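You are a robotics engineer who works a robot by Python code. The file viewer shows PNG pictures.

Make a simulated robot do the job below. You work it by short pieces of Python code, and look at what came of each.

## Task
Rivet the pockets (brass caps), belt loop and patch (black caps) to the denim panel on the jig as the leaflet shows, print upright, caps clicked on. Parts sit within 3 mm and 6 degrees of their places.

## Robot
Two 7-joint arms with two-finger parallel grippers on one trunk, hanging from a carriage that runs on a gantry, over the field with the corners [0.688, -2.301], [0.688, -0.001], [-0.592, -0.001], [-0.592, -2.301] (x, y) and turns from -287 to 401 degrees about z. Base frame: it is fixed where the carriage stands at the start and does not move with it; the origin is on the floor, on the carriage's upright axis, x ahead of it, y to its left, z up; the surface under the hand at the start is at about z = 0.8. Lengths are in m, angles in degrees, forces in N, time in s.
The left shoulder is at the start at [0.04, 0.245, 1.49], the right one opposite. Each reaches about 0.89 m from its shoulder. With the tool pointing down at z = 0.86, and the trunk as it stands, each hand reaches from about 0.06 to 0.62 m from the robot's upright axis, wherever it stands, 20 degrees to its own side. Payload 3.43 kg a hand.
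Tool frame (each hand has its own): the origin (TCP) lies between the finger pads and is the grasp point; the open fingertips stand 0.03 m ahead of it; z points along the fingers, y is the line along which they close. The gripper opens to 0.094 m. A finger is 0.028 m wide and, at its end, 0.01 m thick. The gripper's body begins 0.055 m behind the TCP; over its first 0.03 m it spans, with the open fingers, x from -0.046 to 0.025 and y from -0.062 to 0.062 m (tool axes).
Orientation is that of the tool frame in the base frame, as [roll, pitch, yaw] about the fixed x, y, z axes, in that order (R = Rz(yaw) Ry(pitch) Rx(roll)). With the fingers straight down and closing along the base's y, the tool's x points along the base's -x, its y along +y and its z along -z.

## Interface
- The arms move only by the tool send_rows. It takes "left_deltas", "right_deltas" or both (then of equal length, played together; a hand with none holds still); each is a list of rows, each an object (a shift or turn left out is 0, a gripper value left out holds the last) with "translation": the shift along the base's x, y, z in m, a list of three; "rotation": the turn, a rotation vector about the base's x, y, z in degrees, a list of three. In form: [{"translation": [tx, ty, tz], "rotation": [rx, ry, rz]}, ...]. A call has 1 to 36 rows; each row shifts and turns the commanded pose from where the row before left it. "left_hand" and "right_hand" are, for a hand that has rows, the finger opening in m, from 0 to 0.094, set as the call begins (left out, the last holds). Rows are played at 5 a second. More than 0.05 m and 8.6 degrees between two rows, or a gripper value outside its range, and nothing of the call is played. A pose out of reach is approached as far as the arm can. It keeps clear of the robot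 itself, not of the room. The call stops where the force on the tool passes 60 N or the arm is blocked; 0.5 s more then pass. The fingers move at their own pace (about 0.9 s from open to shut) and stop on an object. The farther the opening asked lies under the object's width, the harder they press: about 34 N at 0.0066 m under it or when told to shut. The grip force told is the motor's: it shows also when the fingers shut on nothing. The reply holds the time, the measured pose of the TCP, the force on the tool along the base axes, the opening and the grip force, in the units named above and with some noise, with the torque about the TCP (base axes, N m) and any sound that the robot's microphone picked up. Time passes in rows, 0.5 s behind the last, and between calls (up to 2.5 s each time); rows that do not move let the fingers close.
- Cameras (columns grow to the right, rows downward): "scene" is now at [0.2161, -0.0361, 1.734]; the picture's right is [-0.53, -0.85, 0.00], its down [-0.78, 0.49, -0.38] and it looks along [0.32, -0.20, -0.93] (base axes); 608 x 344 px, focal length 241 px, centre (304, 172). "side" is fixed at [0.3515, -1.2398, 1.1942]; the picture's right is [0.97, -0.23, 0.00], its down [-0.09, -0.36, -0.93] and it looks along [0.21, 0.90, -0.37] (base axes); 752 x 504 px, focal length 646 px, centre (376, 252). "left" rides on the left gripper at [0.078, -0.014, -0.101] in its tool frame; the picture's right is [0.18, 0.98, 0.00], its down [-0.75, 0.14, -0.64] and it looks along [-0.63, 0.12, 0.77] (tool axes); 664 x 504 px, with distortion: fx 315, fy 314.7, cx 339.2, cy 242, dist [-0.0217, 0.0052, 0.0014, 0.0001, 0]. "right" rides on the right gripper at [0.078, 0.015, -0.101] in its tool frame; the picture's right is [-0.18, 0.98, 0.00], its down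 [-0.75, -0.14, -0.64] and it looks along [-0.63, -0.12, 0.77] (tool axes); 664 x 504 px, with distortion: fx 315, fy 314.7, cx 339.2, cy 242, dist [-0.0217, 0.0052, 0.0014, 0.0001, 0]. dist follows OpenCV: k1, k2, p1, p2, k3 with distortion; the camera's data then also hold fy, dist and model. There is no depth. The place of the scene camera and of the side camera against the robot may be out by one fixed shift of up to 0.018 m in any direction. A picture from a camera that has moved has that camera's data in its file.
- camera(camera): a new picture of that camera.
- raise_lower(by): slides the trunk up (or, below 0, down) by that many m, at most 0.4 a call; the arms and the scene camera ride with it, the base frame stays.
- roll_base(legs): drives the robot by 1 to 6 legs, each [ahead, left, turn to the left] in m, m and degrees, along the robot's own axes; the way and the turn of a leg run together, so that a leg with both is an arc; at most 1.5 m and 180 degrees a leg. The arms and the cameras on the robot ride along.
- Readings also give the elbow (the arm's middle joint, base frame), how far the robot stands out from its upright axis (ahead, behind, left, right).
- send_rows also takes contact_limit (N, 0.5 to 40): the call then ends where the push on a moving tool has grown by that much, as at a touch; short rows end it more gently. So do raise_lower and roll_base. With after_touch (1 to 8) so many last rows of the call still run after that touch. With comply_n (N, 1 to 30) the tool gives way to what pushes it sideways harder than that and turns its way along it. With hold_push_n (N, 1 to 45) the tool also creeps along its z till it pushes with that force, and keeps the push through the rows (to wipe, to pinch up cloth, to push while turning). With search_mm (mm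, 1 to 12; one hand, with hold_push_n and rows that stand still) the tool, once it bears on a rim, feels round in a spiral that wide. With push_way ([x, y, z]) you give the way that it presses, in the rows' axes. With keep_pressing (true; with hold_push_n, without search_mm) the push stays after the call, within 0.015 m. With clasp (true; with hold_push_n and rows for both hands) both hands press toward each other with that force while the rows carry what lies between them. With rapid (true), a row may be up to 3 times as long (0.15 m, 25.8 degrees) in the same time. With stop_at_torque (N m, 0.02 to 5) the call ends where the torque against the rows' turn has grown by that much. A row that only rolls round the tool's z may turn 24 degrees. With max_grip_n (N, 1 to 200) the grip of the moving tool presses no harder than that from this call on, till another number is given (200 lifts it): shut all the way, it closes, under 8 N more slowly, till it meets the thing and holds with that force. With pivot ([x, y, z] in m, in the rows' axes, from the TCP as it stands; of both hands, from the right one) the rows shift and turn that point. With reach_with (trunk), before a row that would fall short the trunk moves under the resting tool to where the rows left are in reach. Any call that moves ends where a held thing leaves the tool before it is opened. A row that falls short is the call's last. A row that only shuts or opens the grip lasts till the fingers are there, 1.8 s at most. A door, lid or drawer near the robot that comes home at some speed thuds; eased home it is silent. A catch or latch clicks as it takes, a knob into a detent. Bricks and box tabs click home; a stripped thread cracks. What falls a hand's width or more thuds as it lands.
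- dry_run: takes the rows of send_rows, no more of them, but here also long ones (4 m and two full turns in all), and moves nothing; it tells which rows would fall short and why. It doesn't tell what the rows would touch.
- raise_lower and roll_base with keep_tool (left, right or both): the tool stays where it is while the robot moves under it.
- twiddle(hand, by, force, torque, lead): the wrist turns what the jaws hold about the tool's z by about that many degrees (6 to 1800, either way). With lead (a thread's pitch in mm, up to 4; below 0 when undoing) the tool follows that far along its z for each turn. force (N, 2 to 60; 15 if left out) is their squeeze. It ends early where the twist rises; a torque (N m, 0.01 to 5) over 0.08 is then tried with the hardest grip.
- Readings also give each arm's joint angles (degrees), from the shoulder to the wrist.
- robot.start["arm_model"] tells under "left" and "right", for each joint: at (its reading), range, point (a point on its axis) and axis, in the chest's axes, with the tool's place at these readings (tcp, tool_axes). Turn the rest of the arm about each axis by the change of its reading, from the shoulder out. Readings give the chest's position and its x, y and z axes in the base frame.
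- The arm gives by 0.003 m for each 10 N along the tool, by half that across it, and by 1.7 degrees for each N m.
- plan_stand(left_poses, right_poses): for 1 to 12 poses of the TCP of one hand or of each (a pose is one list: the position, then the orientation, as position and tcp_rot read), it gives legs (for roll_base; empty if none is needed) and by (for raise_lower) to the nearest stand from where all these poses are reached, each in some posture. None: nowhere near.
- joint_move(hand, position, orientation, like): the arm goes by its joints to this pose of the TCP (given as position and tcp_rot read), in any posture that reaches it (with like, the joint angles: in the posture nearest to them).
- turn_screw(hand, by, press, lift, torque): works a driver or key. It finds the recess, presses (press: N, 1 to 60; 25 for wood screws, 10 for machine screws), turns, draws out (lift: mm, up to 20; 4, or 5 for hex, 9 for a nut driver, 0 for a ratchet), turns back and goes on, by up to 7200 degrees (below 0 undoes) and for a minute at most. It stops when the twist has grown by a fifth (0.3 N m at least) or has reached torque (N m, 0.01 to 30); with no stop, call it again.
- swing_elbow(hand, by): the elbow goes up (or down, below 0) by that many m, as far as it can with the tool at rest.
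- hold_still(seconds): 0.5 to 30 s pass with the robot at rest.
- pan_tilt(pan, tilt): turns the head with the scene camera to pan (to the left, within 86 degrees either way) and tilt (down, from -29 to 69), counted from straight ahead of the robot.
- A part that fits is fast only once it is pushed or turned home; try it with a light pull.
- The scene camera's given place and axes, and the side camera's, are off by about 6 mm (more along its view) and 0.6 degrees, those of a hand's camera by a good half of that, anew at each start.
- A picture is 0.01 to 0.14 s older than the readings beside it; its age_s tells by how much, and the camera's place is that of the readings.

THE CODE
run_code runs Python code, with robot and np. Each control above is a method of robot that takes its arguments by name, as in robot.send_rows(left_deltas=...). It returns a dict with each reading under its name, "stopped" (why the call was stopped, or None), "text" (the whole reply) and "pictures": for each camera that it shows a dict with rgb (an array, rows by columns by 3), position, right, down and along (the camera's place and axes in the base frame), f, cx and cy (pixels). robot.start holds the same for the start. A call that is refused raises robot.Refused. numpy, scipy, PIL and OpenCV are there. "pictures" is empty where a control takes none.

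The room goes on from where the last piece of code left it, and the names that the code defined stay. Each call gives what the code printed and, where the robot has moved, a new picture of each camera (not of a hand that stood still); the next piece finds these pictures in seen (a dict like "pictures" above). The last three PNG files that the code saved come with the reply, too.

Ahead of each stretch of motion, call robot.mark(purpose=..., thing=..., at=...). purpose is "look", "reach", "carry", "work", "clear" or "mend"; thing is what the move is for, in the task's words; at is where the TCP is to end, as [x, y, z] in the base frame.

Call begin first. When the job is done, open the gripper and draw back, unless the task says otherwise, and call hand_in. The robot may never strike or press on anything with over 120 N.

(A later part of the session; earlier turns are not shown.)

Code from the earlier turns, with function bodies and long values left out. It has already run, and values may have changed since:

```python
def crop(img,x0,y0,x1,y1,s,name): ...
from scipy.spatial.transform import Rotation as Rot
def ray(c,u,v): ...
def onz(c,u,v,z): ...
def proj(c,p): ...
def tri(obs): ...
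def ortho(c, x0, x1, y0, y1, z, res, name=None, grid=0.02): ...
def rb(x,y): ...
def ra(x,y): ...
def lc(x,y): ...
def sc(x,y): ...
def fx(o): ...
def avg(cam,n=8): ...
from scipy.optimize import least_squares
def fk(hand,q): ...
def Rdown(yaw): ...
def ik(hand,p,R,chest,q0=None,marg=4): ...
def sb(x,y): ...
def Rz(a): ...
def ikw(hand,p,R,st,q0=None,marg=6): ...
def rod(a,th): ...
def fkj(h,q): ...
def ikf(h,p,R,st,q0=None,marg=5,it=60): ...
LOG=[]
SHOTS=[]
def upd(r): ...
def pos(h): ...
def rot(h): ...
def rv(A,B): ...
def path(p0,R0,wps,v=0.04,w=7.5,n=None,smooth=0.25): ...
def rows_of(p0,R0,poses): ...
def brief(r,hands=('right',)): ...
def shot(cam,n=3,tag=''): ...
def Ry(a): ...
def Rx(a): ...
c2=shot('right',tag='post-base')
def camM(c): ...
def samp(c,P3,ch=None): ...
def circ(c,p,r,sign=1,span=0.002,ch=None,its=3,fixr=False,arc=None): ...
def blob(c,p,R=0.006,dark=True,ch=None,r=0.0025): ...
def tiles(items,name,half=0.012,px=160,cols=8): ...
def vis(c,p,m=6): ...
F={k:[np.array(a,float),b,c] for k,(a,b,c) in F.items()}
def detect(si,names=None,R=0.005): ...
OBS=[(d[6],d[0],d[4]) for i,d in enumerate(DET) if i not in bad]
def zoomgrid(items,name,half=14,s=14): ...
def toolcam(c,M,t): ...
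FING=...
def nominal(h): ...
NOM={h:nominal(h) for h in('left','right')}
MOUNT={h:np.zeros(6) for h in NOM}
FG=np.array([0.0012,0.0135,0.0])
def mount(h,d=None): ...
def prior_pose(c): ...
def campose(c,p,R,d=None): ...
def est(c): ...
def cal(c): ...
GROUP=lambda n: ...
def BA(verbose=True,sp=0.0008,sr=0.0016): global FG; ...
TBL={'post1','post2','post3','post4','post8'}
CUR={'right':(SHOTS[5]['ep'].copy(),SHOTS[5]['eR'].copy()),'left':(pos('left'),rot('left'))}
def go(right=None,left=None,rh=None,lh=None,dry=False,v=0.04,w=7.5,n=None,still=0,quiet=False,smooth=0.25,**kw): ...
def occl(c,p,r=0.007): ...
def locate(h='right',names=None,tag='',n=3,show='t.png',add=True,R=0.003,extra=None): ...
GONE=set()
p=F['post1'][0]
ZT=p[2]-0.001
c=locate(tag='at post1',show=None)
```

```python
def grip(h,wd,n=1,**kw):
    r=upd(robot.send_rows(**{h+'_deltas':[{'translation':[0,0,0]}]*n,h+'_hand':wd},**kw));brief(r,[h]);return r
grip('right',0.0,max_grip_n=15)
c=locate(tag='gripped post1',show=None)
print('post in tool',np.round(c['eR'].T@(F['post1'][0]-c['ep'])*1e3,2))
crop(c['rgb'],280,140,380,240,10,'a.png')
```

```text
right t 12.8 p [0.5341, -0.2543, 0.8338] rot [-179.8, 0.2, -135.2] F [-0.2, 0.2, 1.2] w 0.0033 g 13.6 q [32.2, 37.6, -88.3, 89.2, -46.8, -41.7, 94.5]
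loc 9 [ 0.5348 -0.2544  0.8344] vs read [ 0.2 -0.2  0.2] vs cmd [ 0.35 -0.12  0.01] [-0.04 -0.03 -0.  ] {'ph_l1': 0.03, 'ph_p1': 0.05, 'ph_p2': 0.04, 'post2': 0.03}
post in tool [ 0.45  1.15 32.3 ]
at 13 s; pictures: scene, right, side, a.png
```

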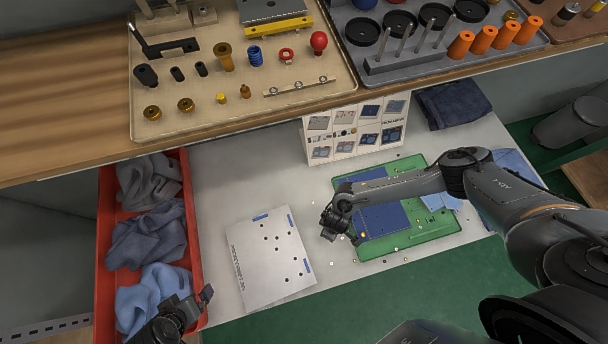

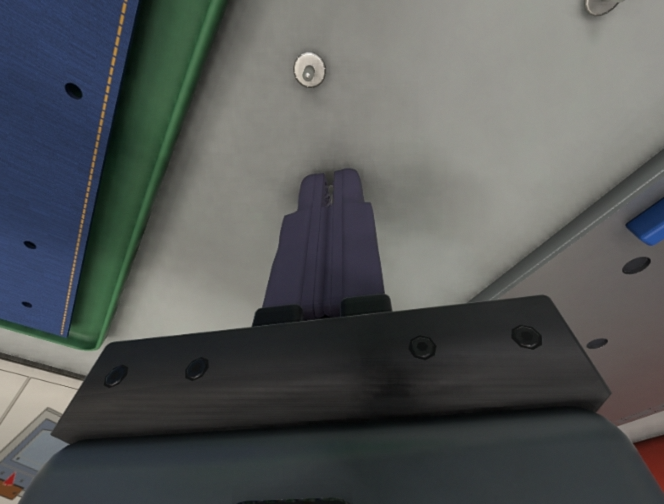

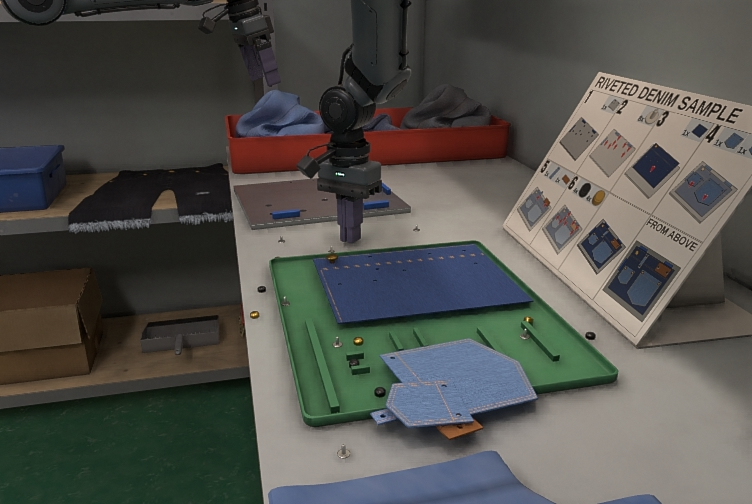

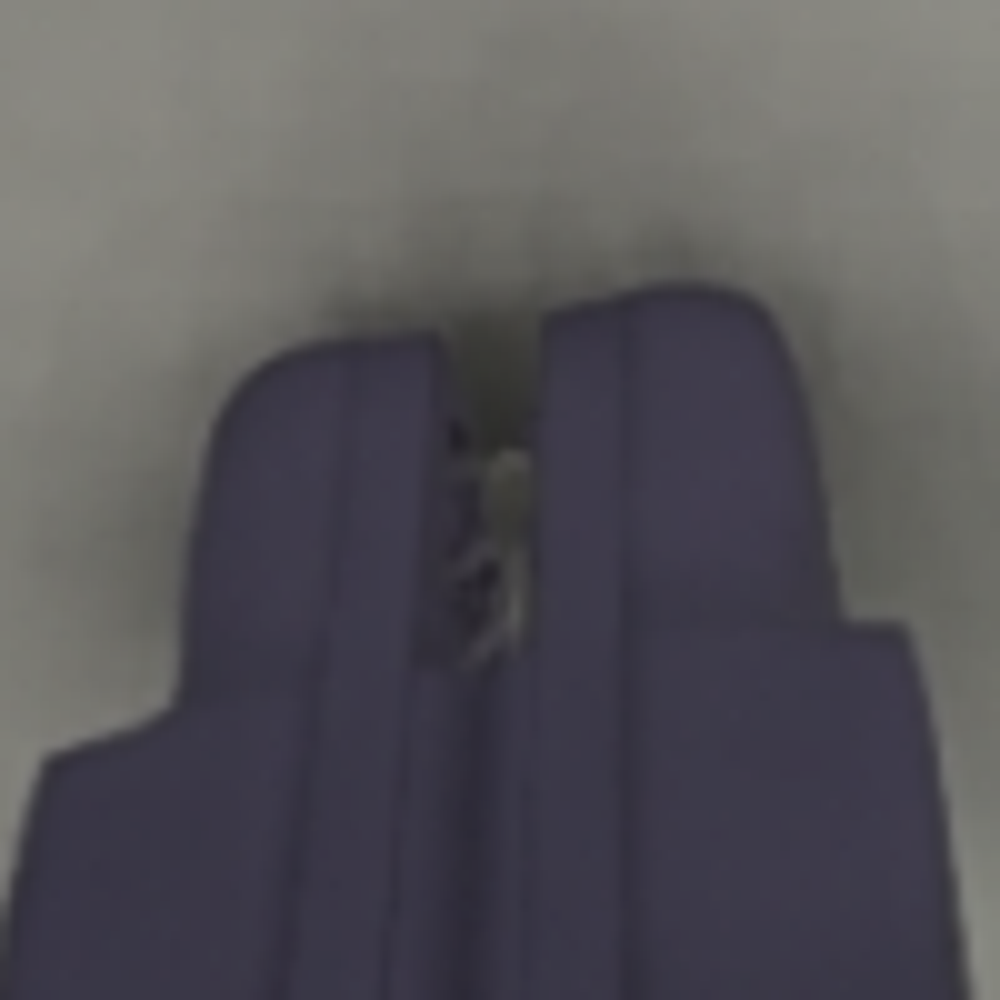

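```python
OBS[:]=[o for o in OBS if not(o[1]=='post1' and o[0]>7)];GONE.add('post1')
HOLD=np.array([0.00045,0,0.0333])
def tcp_for(pt,R,hold): return np.array(pt)-R@hold
R=Rdown(45);s=F['j_l2'][0];T=tcp_for(s+[0,0,0.005],R,HOLD)
robot.mark(purpose='carry',thing='rivet post 1 to its jig seat',at=list(map(float,T-[0,0,0.006])))
p0=CUR['right'][0]
go(right=[(p0+[0,0.005,0.04],R),(T+[0,-0.012,0.03],R),(T,R)],v=0.04)
c=locate(tag='over l2')
print('err',np.round((c['ep']+c['eR']@HOLD-s)*1e3,2))
crop(c['rgb'],280,140,380,240,10,'a.png')
```

```text
right t 15.0 p [0.5643, -0.0594, 0.8511] rot [-179.8, 0.2, -135.2] F [0.3, -0.4, -0.9] w 0.0033 g 13.2 q [38.8, 7.2, -83.6, 62.4, -58.7, -42.5, 100.5]
   read-cmd [1.6 0.1 0.1] [-0.   -0.28 -0.2 ] elbow [0.5328, -0.3319, 1.2297]
loc 10 [ 0.5642 -0.0613  0.85  ] vs read [-0.1 -1.4 -1.1] vs cmd [ 1.44 -1.82 -0.98] [ 0.02 -0.33 -0.19] {'j_l1': 0.06, 'j_b1': 0.07}
err [ 1.63 -1.81  4.02]
at 15 s; pictures: scene, right, side, t.png, a.png
```

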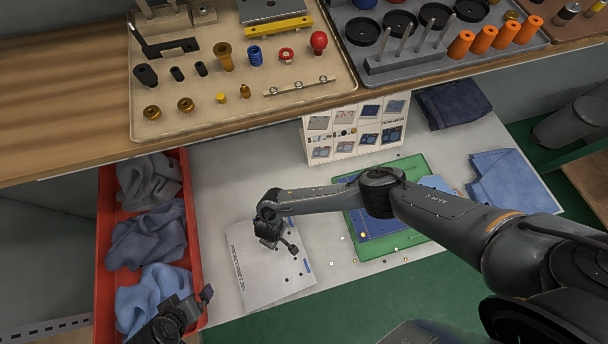

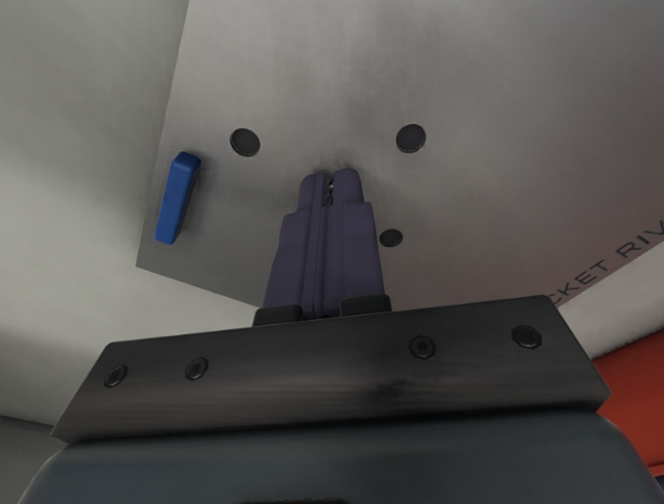

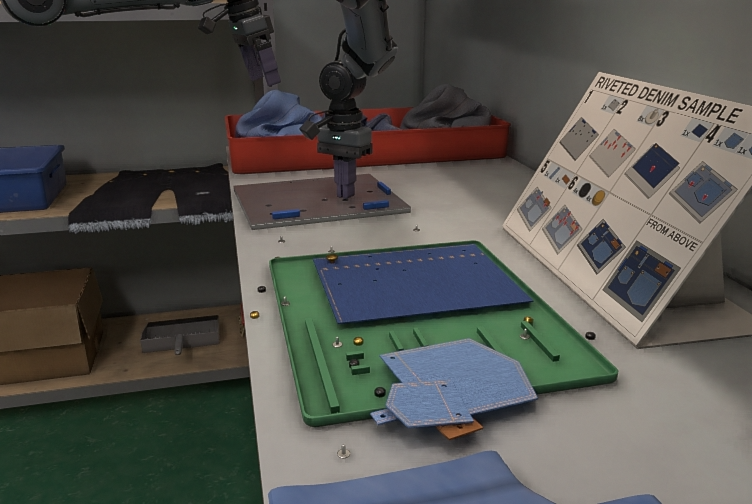

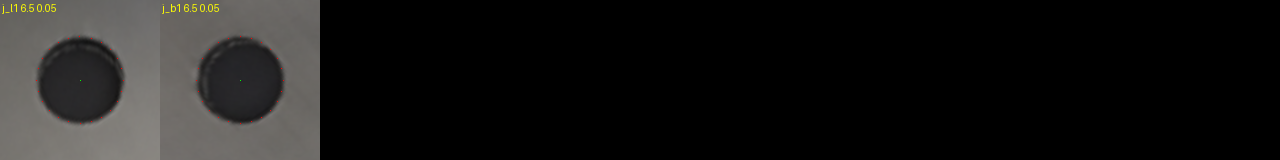

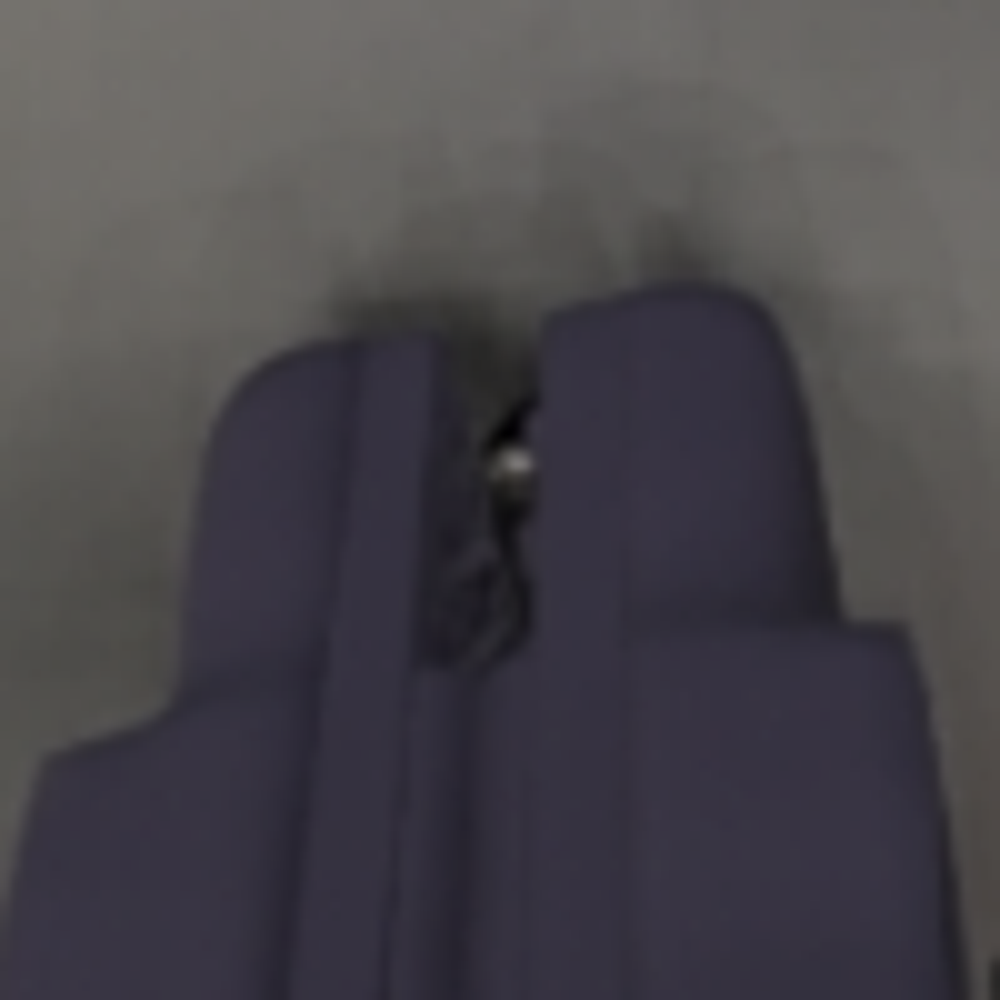

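```python
def addobs(si,names,span=0.0015):
    cc=cal(SHOTS[si]);out=[]
    for k in names:
        p,r,sg=F[k];q,r2,e=circ(cc,p,r,sg,span=span);OBS.append((si,k,proj(cc,q)[0]));print(k,np.round((q-p)*1e3,2),round(r2*1e3,2),round(e,2))
addobs(10,['j_s2'])
BA(2);CUR['right']=(c['ep'].copy(),c['eR'].copy())
s=F['j_l2'][0];print('err',np.round((c['ep']+c['eR']@HOLD-s)*1e3,2))
cc=cal(c);tiles([(cc,F[k][0],0.0065,k) for k in('j_l1','j_b1','j_s2')],'b.png',half=0.009,px=400,cols=3)
print([np.round(cc['position']-F[k][0],3) for k in('j_l1','j_b1','j_s2')])
```

```text
j_s2 [ 0. -0.  0.] 6.41 0.04
0 left start 14 d [-0.   0.   0.3] [0.02 0.01 0.02] rms 0.06 p [ 0.4624 -0.0197  1.1179]
1 right start 11 d [ 0.5 -0.3  0.4] [-0.05 -0.03 -0.04] rms 0.08 p [ 0.4295 -0.4662  1.0799]
2 right pre-base 13 d [-0.   0.2 -0. ] [0.01 0.06 0.01] rms 0.04 p [ 0.5116 -0.282   0.9507]
5 right post-base 12 d [-0.4  0.  -0.3] [0.01 0.03 0.04] rms 0.04 p [ 0.5067 -0.2808  0.9508]
7 right over post1 6 d [-0.2  0.4  0.2] [ 0.03  0.01 -0.05] rms 0.03 p [ 0.5333 -0.2538  0.8532]
8 right at post1 4 d [0.1 0.1 0.1] [ 0.01 -0.02  0.  ] rms 0.04 p [ 0.5345 -0.254   0.8344]
9 right gripped post1 4 d [0.2 0.1 0.1] [-0.   -0.   -0.01] rms 0.02 p [ 0.5348 -0.2541  0.8344]
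10 right over l2 3 d [-0.1 -0.7 -0.8] [-0.01  0.   -0.  ] rms 0.01 p [ 0.5641 -0.0605  0.8503]
mountR [-0.32  2.18  5.09 -1.15  1.36 -5.62] [0.47 0.29 1.08 1.66 1.74 1.59] L [ 0.47  0.33 -3.6   1.03  5.11 -0.91] fg [ 1.02 14.11 -0.17] cost 19.5 291
j_b1 [ 0.5246 -0.048   0.8123] [0.63 0.78 1.28]
j_b2 [ 0.4152 -0.0578  0.8123] [0.58 0.78 1.28]
j_l1 [ 0.567  -0.1064  0.8123] [0.67 0.64 1.28]
j_l2 [ 0.5627 -0.0588  0.8123] [0.76 0.8  1.28]
j_p1 [ 0.4746 -0.1047  0.8123] [0.54 0.66 1.27]
j_p2 [ 0.4189 -0.1097  0.8123] [0.54 0.67 1.28]
j_s1 [ 0.622  -0.0142  0.8123] [0.95 0.94 1.28]
j_s2 [ 0.5721 -0.0187  0.8123] [0.75 0.89 1.28]
ph_b1 [ 0.5814 -0.4182  0.8144] [0.72 0.5  1.28]
ph_b2 [ 0.6914 -0.4182  0.8144] [0.93 0.59 1.28]
ph_l1 [ 0.5444 -0.3564  0.8144] [0.62 0.41 1.28]
ph_l2 [ 0.5444 -0.4043  0.8144] [0.65 0.46 1.28]
ph_p1 [ 0.6363 -0.3663  0.8144] [0.78 0.47 1.28]
ph_p2 [ 0.6924 -0.3663  0.8145] [0.9  0.53 1.28]
ph_s1 [ 0.4815 -0.4432  0.8144] [0.66 0.54 1.28]
ph_s2 [ 0.5314 -0.4433  0.8144] [0.72 0.55 1.28]
post1 [ 0.5341 -0.2535  0.8016] [0.58 0.45 1.29]
post2 [ 0.4959 -0.2918  0.8016] [0.53 0.4  1.28]
post3 [ 0.4225 -0.2257  0.8016] [0.49 0.51 1.29]
err [ 1.33 -2.01  4.71]
[array([-0.069,  0.003,  0.133]), array([-0.027, -0.055,  0.133]), array([-0.075, -0.085,  0.133])]
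at 15 s; pictures: b.png
```

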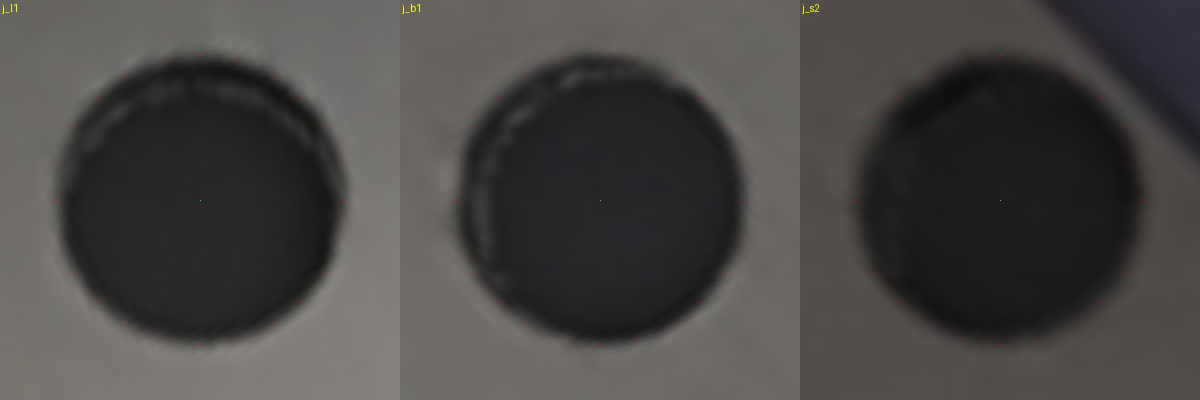

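```python
def tip(h='right',hold=None): return CUR[h][0]+CUR[h][1]@(HOLD if hold is None else hold)
def nudge(d,h='right',n=3,**kw):
    return go(**{h:[(CUR[h][0]+np.array(d),None)]},n=n,**kw)
nudge(s+[0,0,0.002]-tip())
c=locate(tag='over l2 b',show=None);print('err',np.round((tip()-s)*1e3,2))
```

```text
right t 15.9 p [0.5609, -0.0579, 0.8479] rot [-179.8, 0.2, -135.2] F [0.8, 0.6, 0.2] w 0.0033 g 13.1 q [38.6, 6.8, -83.7, 62.2, -58.3, -42.7, 100.5]
   read-cmd [-1.9  0.6  0.3] [-0.02  0.04 -0.02] elbow [0.5287, -0.3319, 1.2245]
loc 11 [ 0.5606 -0.0582  0.8486] vs read [-0.1 -0.6  0.2] vs cmd [-2.25  0.3   1.02] [-0.03  0.03 -0.  ] {'j_l1': 0.03, 'j_b1': 0.01}
err [-2.26  0.28  3.02]
at 16 s; pictures: scene, right, side
```

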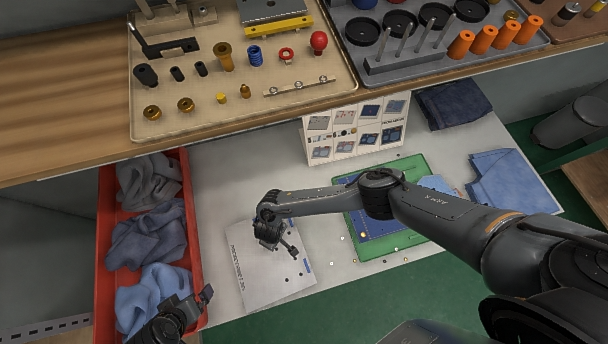

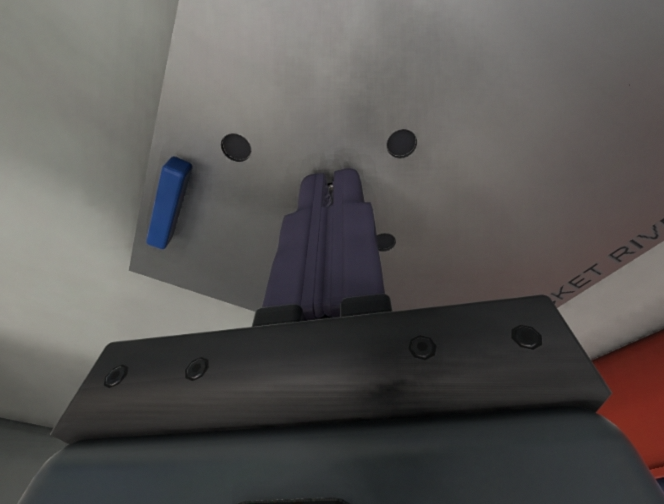

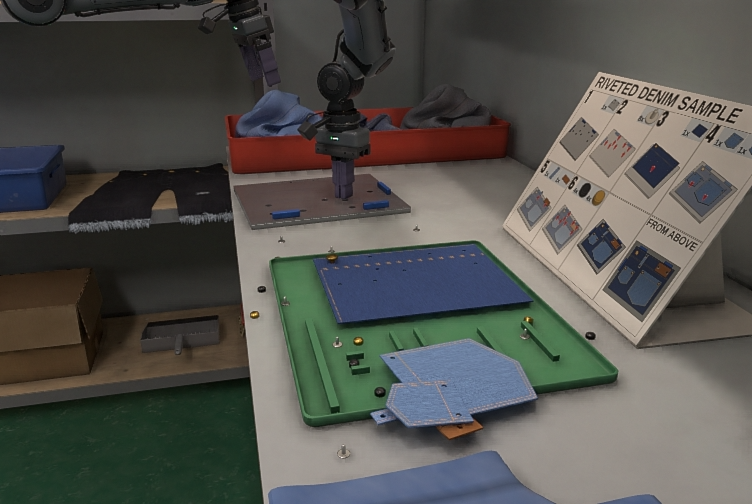

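```python
r=upd(robot.hold_still(seconds=0.6));brief(r);print(r['chest position'],r['robot x, y, heading'])
c=locate(tag='over l2 c',show=None);print('err',np.round((tip()-s)*1e3,2))
for L in LOG: print(L['time_s'],L['chest position'],L['robot x, y, heading'],L['trunk travel left (down, up)'],L['left_position'])
```

```text
right t 16.5 p [0.5609, -0.0579, 0.8479] rot [-179.8, 0.2, -135.2] F [0.1, -0.1, -0.3] w 0.0033 g 13.1 q [38.6, 6.8, -83.7, 62.2, -58.3, -42.7, 100.5]
[0.2153, -0.1523, 1.4896] [0.2126, -0.1486, 15.6]
loc 12 [ 0.5605 -0.0583  0.8487] vs read [-0.1 -0.6  0.2] vs cmd [-0.03 -0.05  0.03] [ 0.01  0.   -0.  ] {'j_l1': 0.03, 'j_b1': 0.01}
err [-2.29  0.24  3.06]
2.7 [-0.0, -0.0009, 1.4898] [-0.0036, 0.0001, -0.0] [-0.643, 0.138] [0.3008, 0.2607, 1.0414]
8.6 [0.2152, -0.1522, 1.4901] [0.2125, -0.1486, 15.6] [-0.643, 0.138] [0.4334, 0.1804, 1.0407]
10.3 [0.2152, -0.1524, 1.4901] [0.2126, -0.1486, 15.6] [-0.643, 0.138] [0.4334, 0.1802, 1.0406]
11.5 [0.2153, -0.1522, 1.4902] [0.2126, -0.1486, 15.6] [-0.643, 0.138] [0.4335, 0.1803, 1.0407]
12.8 [0.2153, -0.1523, 1.4902] [0.2126, -0.1486, 15.6] [-0.643, 0.138] [0.4335, 0.1802, 1.0407]
15.0 [0.2152, -0.1524, 1.4896] [0.2126, -0.1487, 15.6] [-0.643, 0.138] [0.4334, 0.1801, 1.0406]
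15.9 [0.2153, -0.1523, 1.4896] [0.2126, -0.1486, 15.6] [-0.643, 0.138] [0.4335, 0.1802, 1.0407]
16.5 [0.2153, -0.1523, 1.4896] [0.2126, -0.1486, 15.6] [-0.643, 0.138] [0.4335, 0.1802, 1.0407]
at 17 s; pictures: scene, side
```

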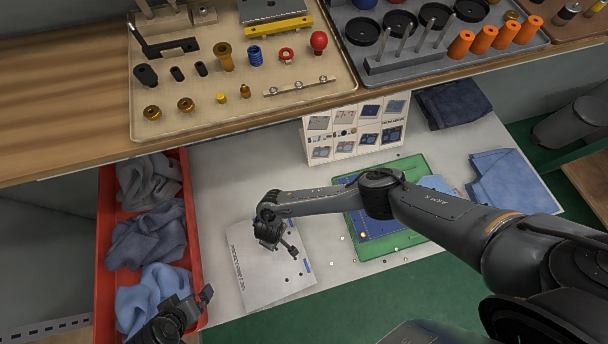

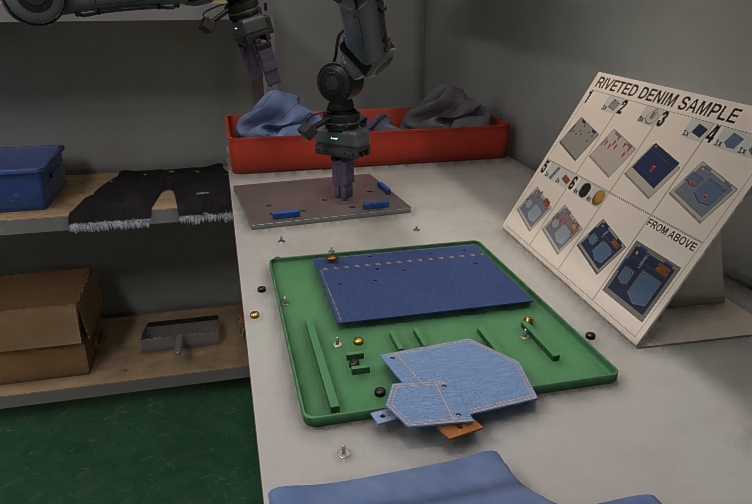

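```python
nudge([0.0020,-0.0002,-0.0012],n=2)
c=locate(tag='over l2 d',show=None);print('err',np.round((tip()-s)*1e3,2))
```

```text
right t 17.2 p [0.5621, -0.0569, 0.8476] rot [-179.8, 0.2, -135.2] F [-0.2, -0.2, 0.5] w 0.0033 g 13.3 q [38.6, 6.5, -83.7, 61.4, -58.1, -42.4, 100.0]
   read-cmd [-0.4  1.6  0.1] [ 0.    0.01 -0.01] elbow [0.5299, -0.3312, 1.226]
loc 13 [ 0.5625 -0.0577  0.8473] vs read [-0.1 -0.6 -0.1] vs cmd [-0.09  0.73 -0.16] [ 0.01 -0.05 -0.03] {'j_l1': 0.01, 'j_b1': 0.02}
err [-0.35  0.77  1.69]
at 17 s; pictures: scene, side
```

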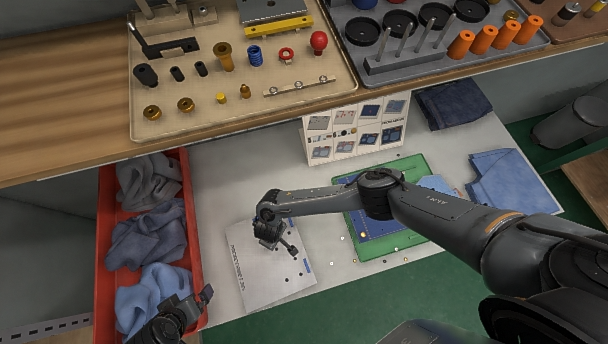

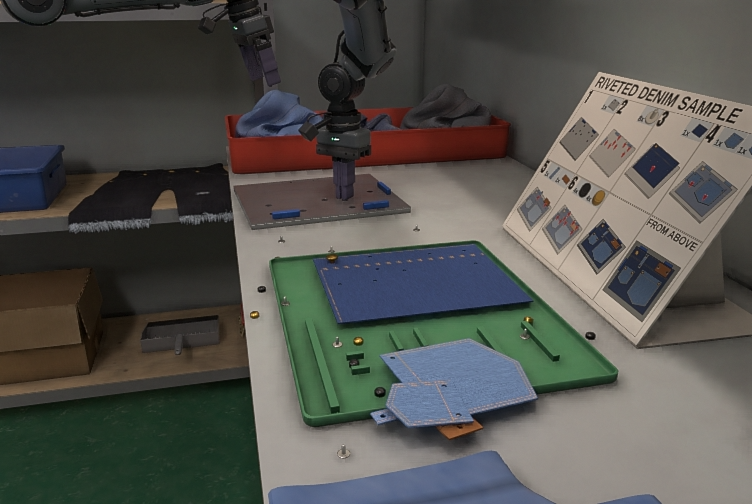

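```python
p0=CUR['right'][0]
r=go(right=[(p0+[0.0002,-0.0005,-0.0012],None),(p0+[0.0002,-0.0005,-0.0055],None)],n=6,contact_limit=4)
print(r['text'])
c=locate(tag='l2 touch',show=None);print('err',np.round((tip()-s)*1e3,2))
crop(c['rgb'],280,140,380,240,10,'a.png')
```

```text
right t 18.9 p [0.563, -0.057, 0.8436] rot [-179.8, 0.2, -135.2] F [-1.0, -0.4, 0.4] w 0.0033 g 13.6 q [38.5, 6.4, -84.0, 60.7, -57.3, -42.1, 99.3]
STOPPED stopped in row 6 (right hand): the force on the tool changed by as much as was asked; the commanded pose now lies on the row's line, as far along as the tool got
   read-cmd [0.3 1.2 1.8] [-0.01  0.06  0.02] elbow [0.5284, -0.3257, 1.2257]
time_s: 18.9
left_position: [0.4334, 0.1802, 1.0406]
left_tcp_rot: [180.0, 15.2, -164.4]
left_wrist_force: [0.6, 0.3, -0.2]
left_wrist_torque: [0.02, 0.04, 0.0]
left_gripper_width: 0.0939
left_grasp_force: 0.1
left_joint angles: [-31.1, -2.0, 0.9, 132.6, 10.5, -86.3, -12.5]
left_elbow: [0.0483, 0.0439, 1.1847]
right_position: [0.563, -0.057, 0.8436]
right_tcp_rot: [-179.8, 0.2, -135.2]
right_wrist_force: [-1.0, -0.4, 0.4]
right_wrist_torque: [0.0, 0.01, 0.01]
right_gripper_width: 0.0033
right_grasp_force: 13.6
right_joint angles: [38.5, 6.4, -84.0, 60.7, -57.3, -42.1, 99.3]
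right_elbow: [0.5284, -0.3257, 1.2257]
right joints allow a turn about the tool's z of: [190.0, -320.0]
trunk travel left (down, up): [-0.642, 0.139]
robot x, y, heading: [0.2126, -0.1486, 15.6]
stands out: [0.456, 0.171, 0.323, 0.327]
chest position: [0.2153, -0.1523, 1.4896]
chest axes: [[0.9632, 0.2689, 0.0], [-0.2689, 0.9632, 0.0], [0.0, 0.0, 1.0]]
head pan, tilt: [-32.3, 67.7]
stopped in row 6 (right hand): the force on the tool changed by as much as was asked; the commanded pose now lies on the row's line, as far along as the tool got
loc 14 [ 0.5628 -0.058   0.8441] vs read [-0.5 -0.7 -0.1] vs cmd [-0.24 -0.97  0.46] [0.02 0.05 0.03] {'j_l1': 0.03, 'j_b1': 0.01}
err [-0.11  0.55 -1.56]
at 19 s; pictures: scene, right, side, a.png
```

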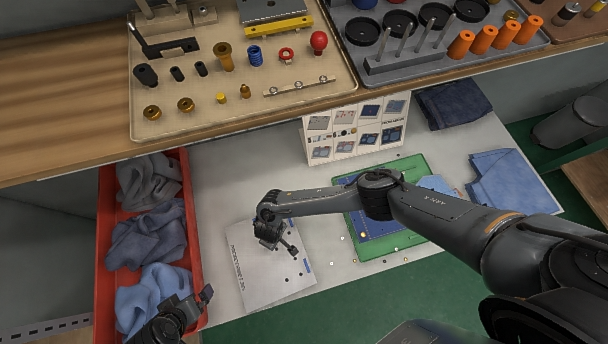

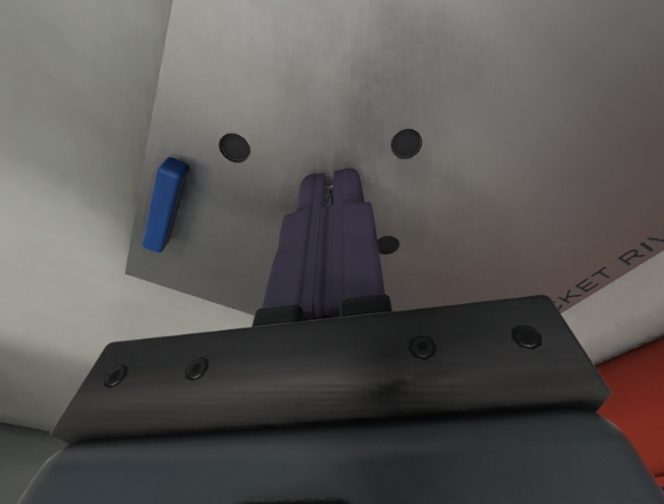

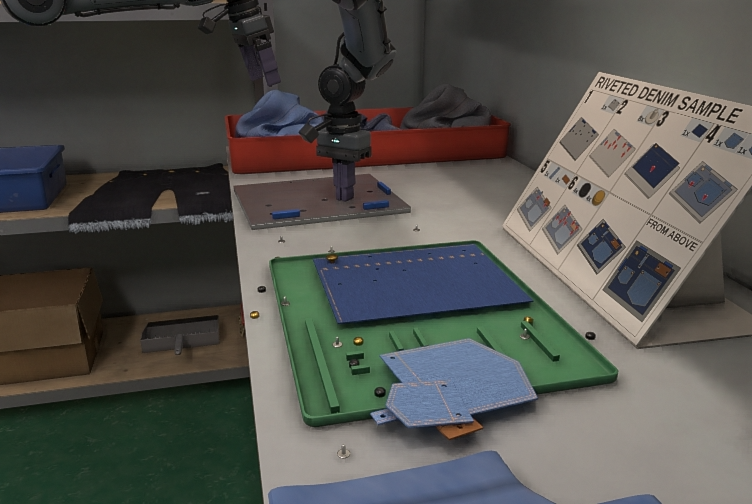

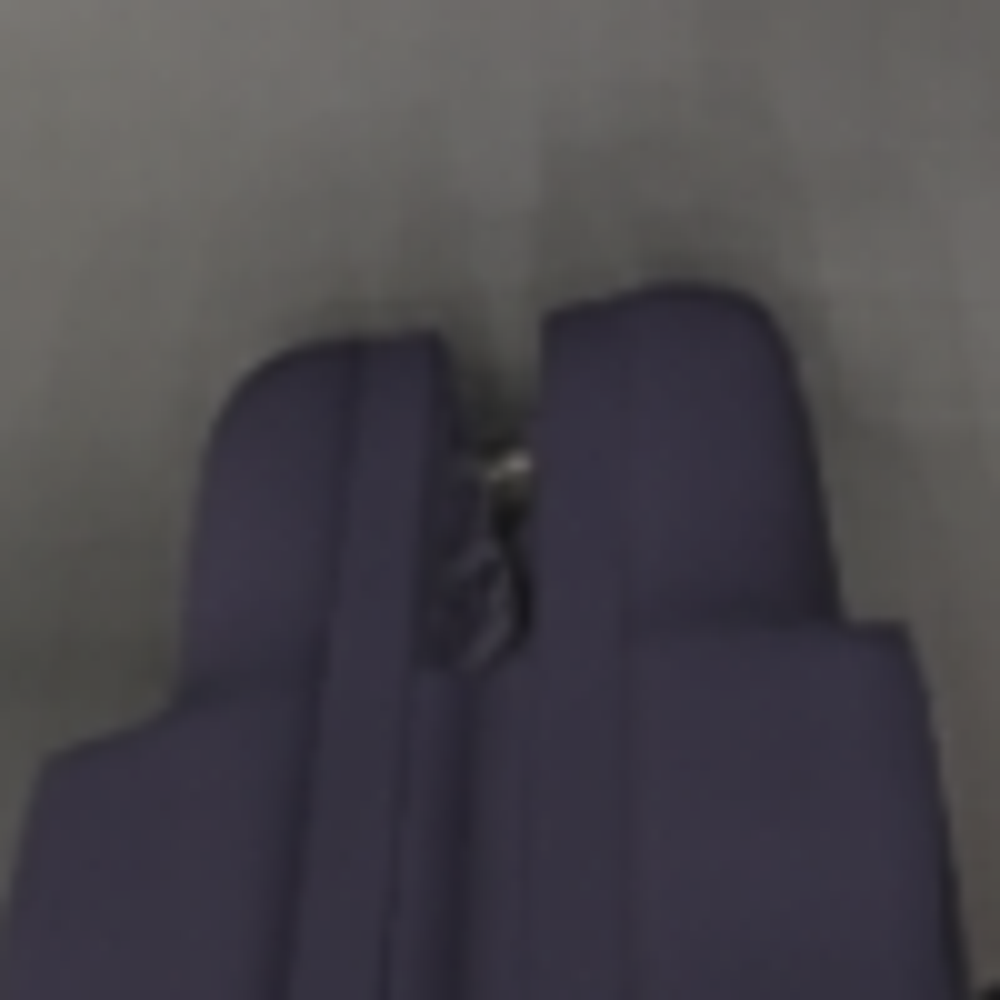

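```python
robot.mark(purpose='clear',thing='rivet post 1',at=list(map(float,CUR['right'][0]+[0,0,0.03])))
p0=CUR['right'][0]
grip('right',0.016)
go(right=[(p0+[0,0,0.012],None),(p0+[0.004,-0.004,0.035],None)],n=3)
c=locate(tag='l2 released',show='t.png',names=[k for k in F if k!='j_l2'])
cc=cal(c);q,r2,e=circ(cc,s+[0,0,-0.0007],0.0055,-1,span=0.0015);print(np.round((q-s)*1e3,2),r2,e)
tiles([(cc,s,0.0065,'l2')],'b.png',half=0.012,px=600,cols=1)
```

```text
right t 19.9 p [0.5631, -0.057, 0.8436] rot [-179.8, 0.2, -135.2] F [0.1, 0.2, 0.6] w 0.0159 g 0.0 q [38.5, 6.4, -83.9, 60.7, -57.3, -42.1, 99.3]
right t 20.8 p [0.5665, -0.0623, 0.8797] rot [-179.8, 0.3, -135.2] F [0.0, -0.6, 0.4] w 0.0159 g 0.0 q [39.4, 9.2, -80.4, 68.5, -65.2, -45.0, 105.2]
   read-cmd [-0.3 -0.3  0.6] [ 0.05 -0.12 -0.03] elbow [0.5394, -0.3411, 1.2282]
loc 15 [ 0.5666 -0.0623  0.88  ] vs read [-0.6 -0.1  0. ] vs cmd [-0.16 -0.36  0.93] [ 0.01 -0.12 -0.03] {'j_l1': 0.02, 'j_b1': 0.04}
[-0.01  0.43 -0.7 ] 0.0055935884680887085 0.04124041502580268
at 21 s; pictures: scene, right, side, t.png, b.png
```

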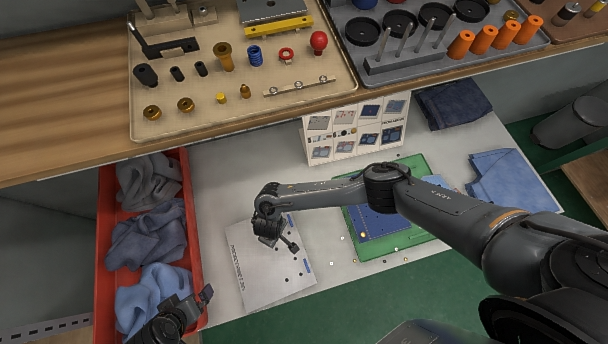

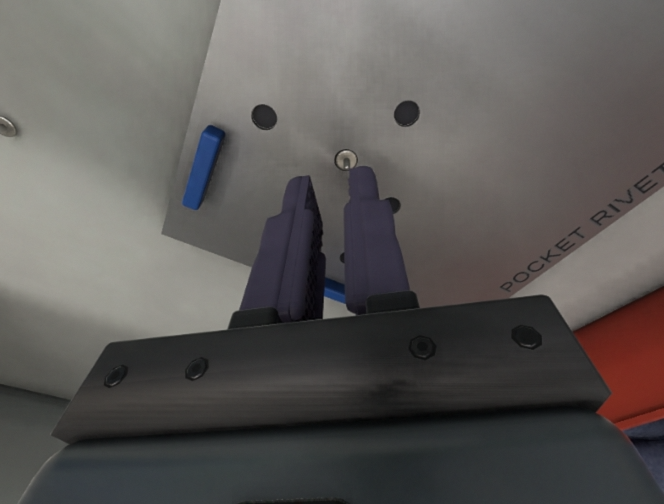

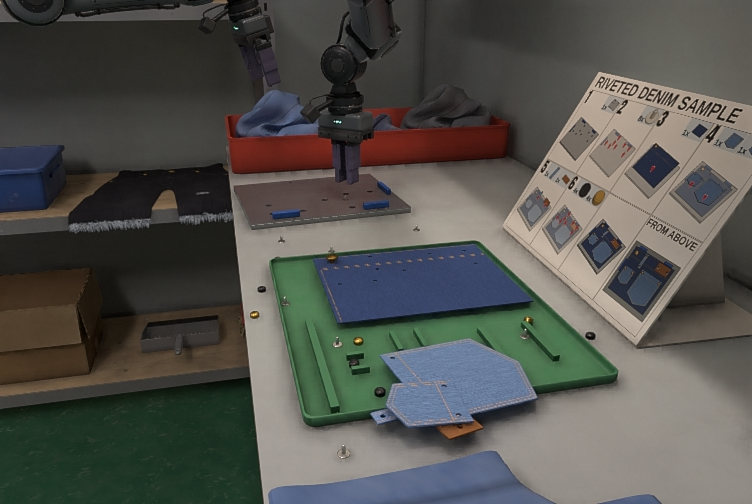

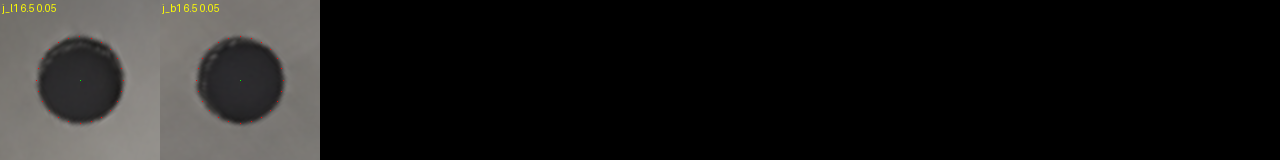

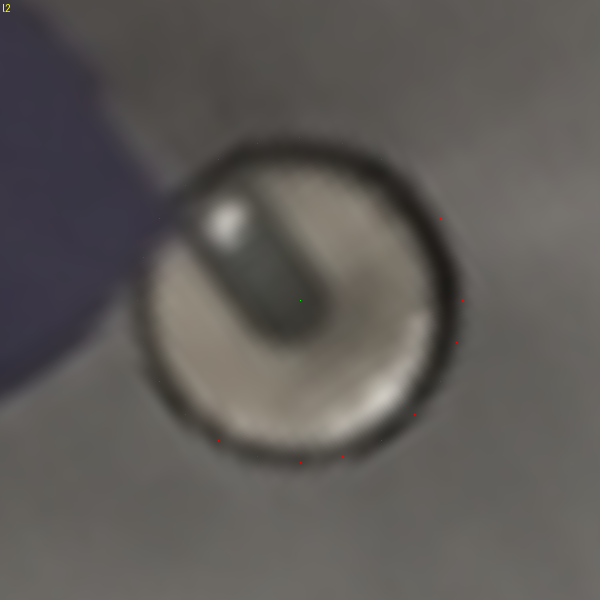

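```python
def register(seat,c):
    s=F['j_'+seat][0];cc=cal(c);q,r2,e=circ(cc,s+[0,0,-0.0007],0.0055,-1,span=0.0012)
    F['jp_'+seat]=[q,0.00555,-1];GONE.add('j_'+seat);print('seated',seat,np.round((q-s)[:2]*1e3,2),round(r2*1e3,2),round(e,2));return cc,q
register('l2',c)
def intool(p,h='right'): return CUR[h][1].T@(np.array(p)-CUR[h][0])
def reach_post(name,yaw,hold=(0,0,0.034),clear=0.885,rh=0.016,zb=None,hover=0):
    R=Rdown(yaw);p=F[name][0].copy();p[2]=p[2]-0.001 if zb is None else zb;T=tcp_for(p,R,np.array(hold))
    robot.mark(purpose='reach',thing='rivet post',at=list(map(float,T)))
    p0=CUR['right'][0];d=T-p0;d[2]=0;u=d/np.linalg.norm(d)
    wps=[]
    if p0[2]<clear-0.012: wps.append((np.r_[(p0+u*0.004)[:2],clear],None))
    wps+=[(np.r_[(T-u*0.012)[:2],clear],R)]
    wps+=[(T+[0,0,hover],R)] if hover else [(T+[0,0,0.02],R),(T+[0,0,0.004],R),(T,R)]
    go(right=wps,rh=rh,still=1,v=0.04)
    c=locate(tag='at '+name,show=None,names=[k for k in F if k!=name])
    cc=cal(c);q,r2,e=circ(cc,F[name][0],0.0055,0,span=0.0015,fixr=True)
    print('post map',np.round(intool(F[name][0])*1e3,2),'seen',np.round(intool(q)*1e3,2),round(e,2))
    tiles([(cc,q,0.0055,name)],'a.png',half=0.02,px=500,cols=1);return c,q
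c,q=reach_post('post2',45)
```

```text
seated l2 [-0.01  0.43] 5.59 0.04
right t 23.2 p [0.4953, -0.2903, 0.8321] rot [179.7, -0.2, -134.7] F [0.5, -0.6, 0.2] w 0.0159 g 0.1 q [27.6, 43.6, -89.1, 95.3, -41.2, -43.8, 90.9]
   read-cmd [-0.6  1.5 -2.5] [0.07 0.35 0.3 ] elbow [0.4979, -0.5512, 1.2545]
loc 16 [ 0.4951 -0.291   0.8322] vs read [ 0.2 -0.8  0.2] vs cmd [-0.74  0.77 -2.45] [-0.01  0.18  0.36] {'ph_l2': 0.03, 'ph_l1': 0.16, 'post3': 0.13}
post map [-0.04 -1.13 30.54] seen [ 0.14 -1.2  30.54] 0.11
at 23 s; pictures: scene, right, side, a.png
```

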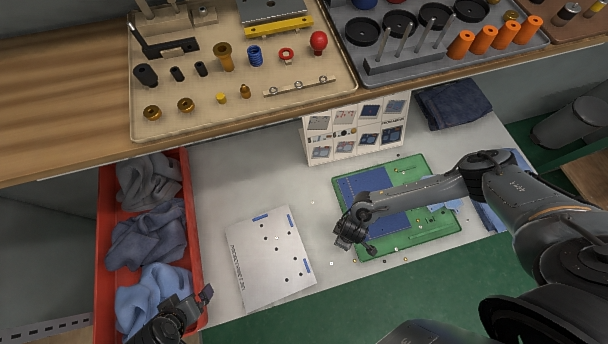

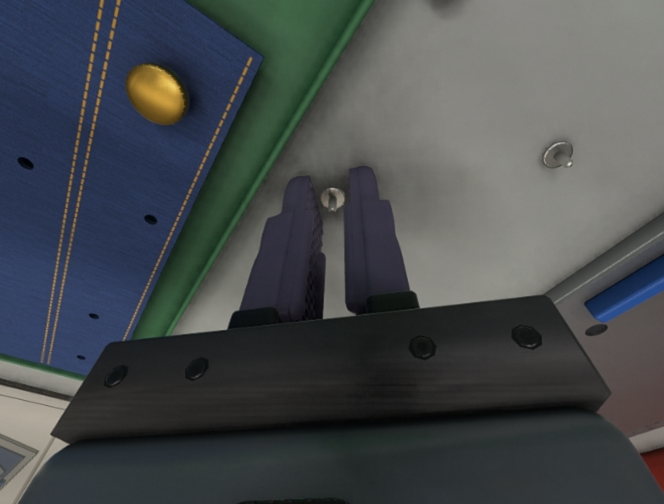

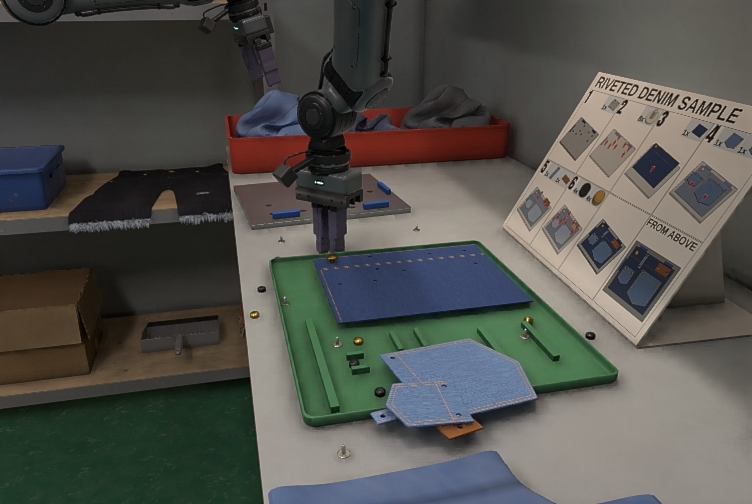

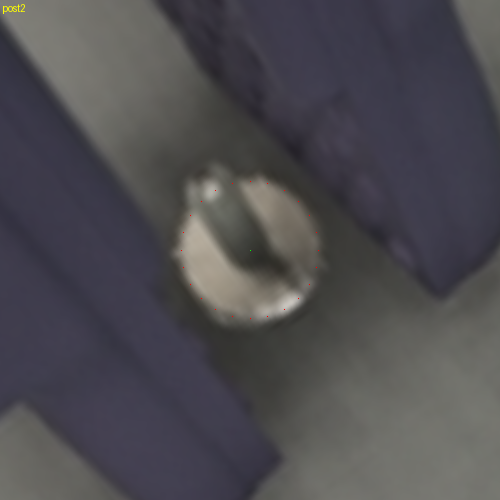

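```python
def path(p0,R0,wps,v=0.04,w=7.5,n=None,smooth=0.25):
    Ps=[np.array(p0,float)]+[np.array(a,float) for a,b in wps];Rs=[R0]
    for a,b in wps: Rs.append(Rs[-1] if b is None else b)
    L=[max(np.linalg.norm(Ps[i+1]-Ps[i])/v,np.linalg.norm(rv(Rs[i],Rs[i+1]))/w,1e-6) for i in range(len(wps))]
    S=np.r_[0,np.cumsum(L)];T=S[-1]
    def at(s):
        i=min(np.searchsorted(S,s,side='right')-1,len(L)-1);f=(s-S[i])/L[i]
        return Ps[i]+f*(Ps[i+1]-Ps[i]),Rot.from_rotvec(f*rv(Rs[i],Rs[i+1]),degrees=True).as_matrix()@Rs[i]
    def wts(n):
        k=np.arange(1,n+1);return np.minimum(np.minimum(1,(k-0.4)/2.0),((n-k+0.7)/4.5)**1.7)
    if n is None:
        n=2
        while T/wts(n).sum()*wts(n).max()>1 or T/wts(n).sum()*wts(n)[-1]>0.06: n+=1
    wt=wts(n);s=np.cumsum(wt)/wt.sum()*T;out=[]
    for x in s:
        x=min(x,T);p,R=at(x);d=min(smooth*2,x,T-x)
        if d>1e-6: p=(at(x-d)[0]+p+at(x+d)[0])/3
        out.append((p,R))
    return out
nudge(CUR['right'][1]@np.array([0,-0.0008,-0.002]),n=2)
def close_post(name,zb=None):
    grip('right',0.0)
    c=locate(tag='gripped '+name,show=None,names=[k for k in F if k!=name]);GONE.add(name)
    p=F[name][0].copy();p[2]=p[2]-0.001 if zb is None else zb;h=intool(p);print('hold',np.round(h*1e3,2));h[1]=0
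    tc=toolcam(c,*mount('right'));m=proj(tc,h+[0.0055,0,-0.0012])[0]
    zoomgrid([(c['rgb'],331,190,[m]),(SHOTS[9]['rgb'],331,190,[proj(tc,[0.00045+0.0055,0,0.0333-0.0012])[0]])],'b.png',half=20,s=10);return h
HOLD=close_post('post2')
```

```text
right t 23.9 p [0.4954, -0.2909, 0.8343] rot [179.6, -0.1, -134.7] F [0.3, 0.3, -0.3] w 0.0159 g 0.0 q [27.7, 43.9, -88.9, 95.8, -41.6, -43.8, 91.1]
   read-cmd [-0.3  0.7  0.1] [ 0.22  0.18 -0.07] elbow [0.4943, -0.5507, 1.2571]
right t 24.8 p [0.4954, -0.291, 0.8344] rot [179.6, -0.1, -134.7] F [-0.4, 0.1, -0.8] w 0.0031 g 10.7 q [27.7, 43.9, -88.9, 95.8, -41.6, -43.8, 91.1]
loc 17 [ 0.4962 -0.2911  0.8349] vs read [ 0.7 -0.5  0.5] vs cmd [0.55 0.53 0.76] [ 0.08  0.01 -0.02] {'ph_l2': 0.08, 'ph_l1': 0.18, 'ph_p1': 0.22, 'post3': 0.21}
hold [ 0.75 -0.35 34.3 ]
at 25 s; pictures: scene, right, side, b.png
```

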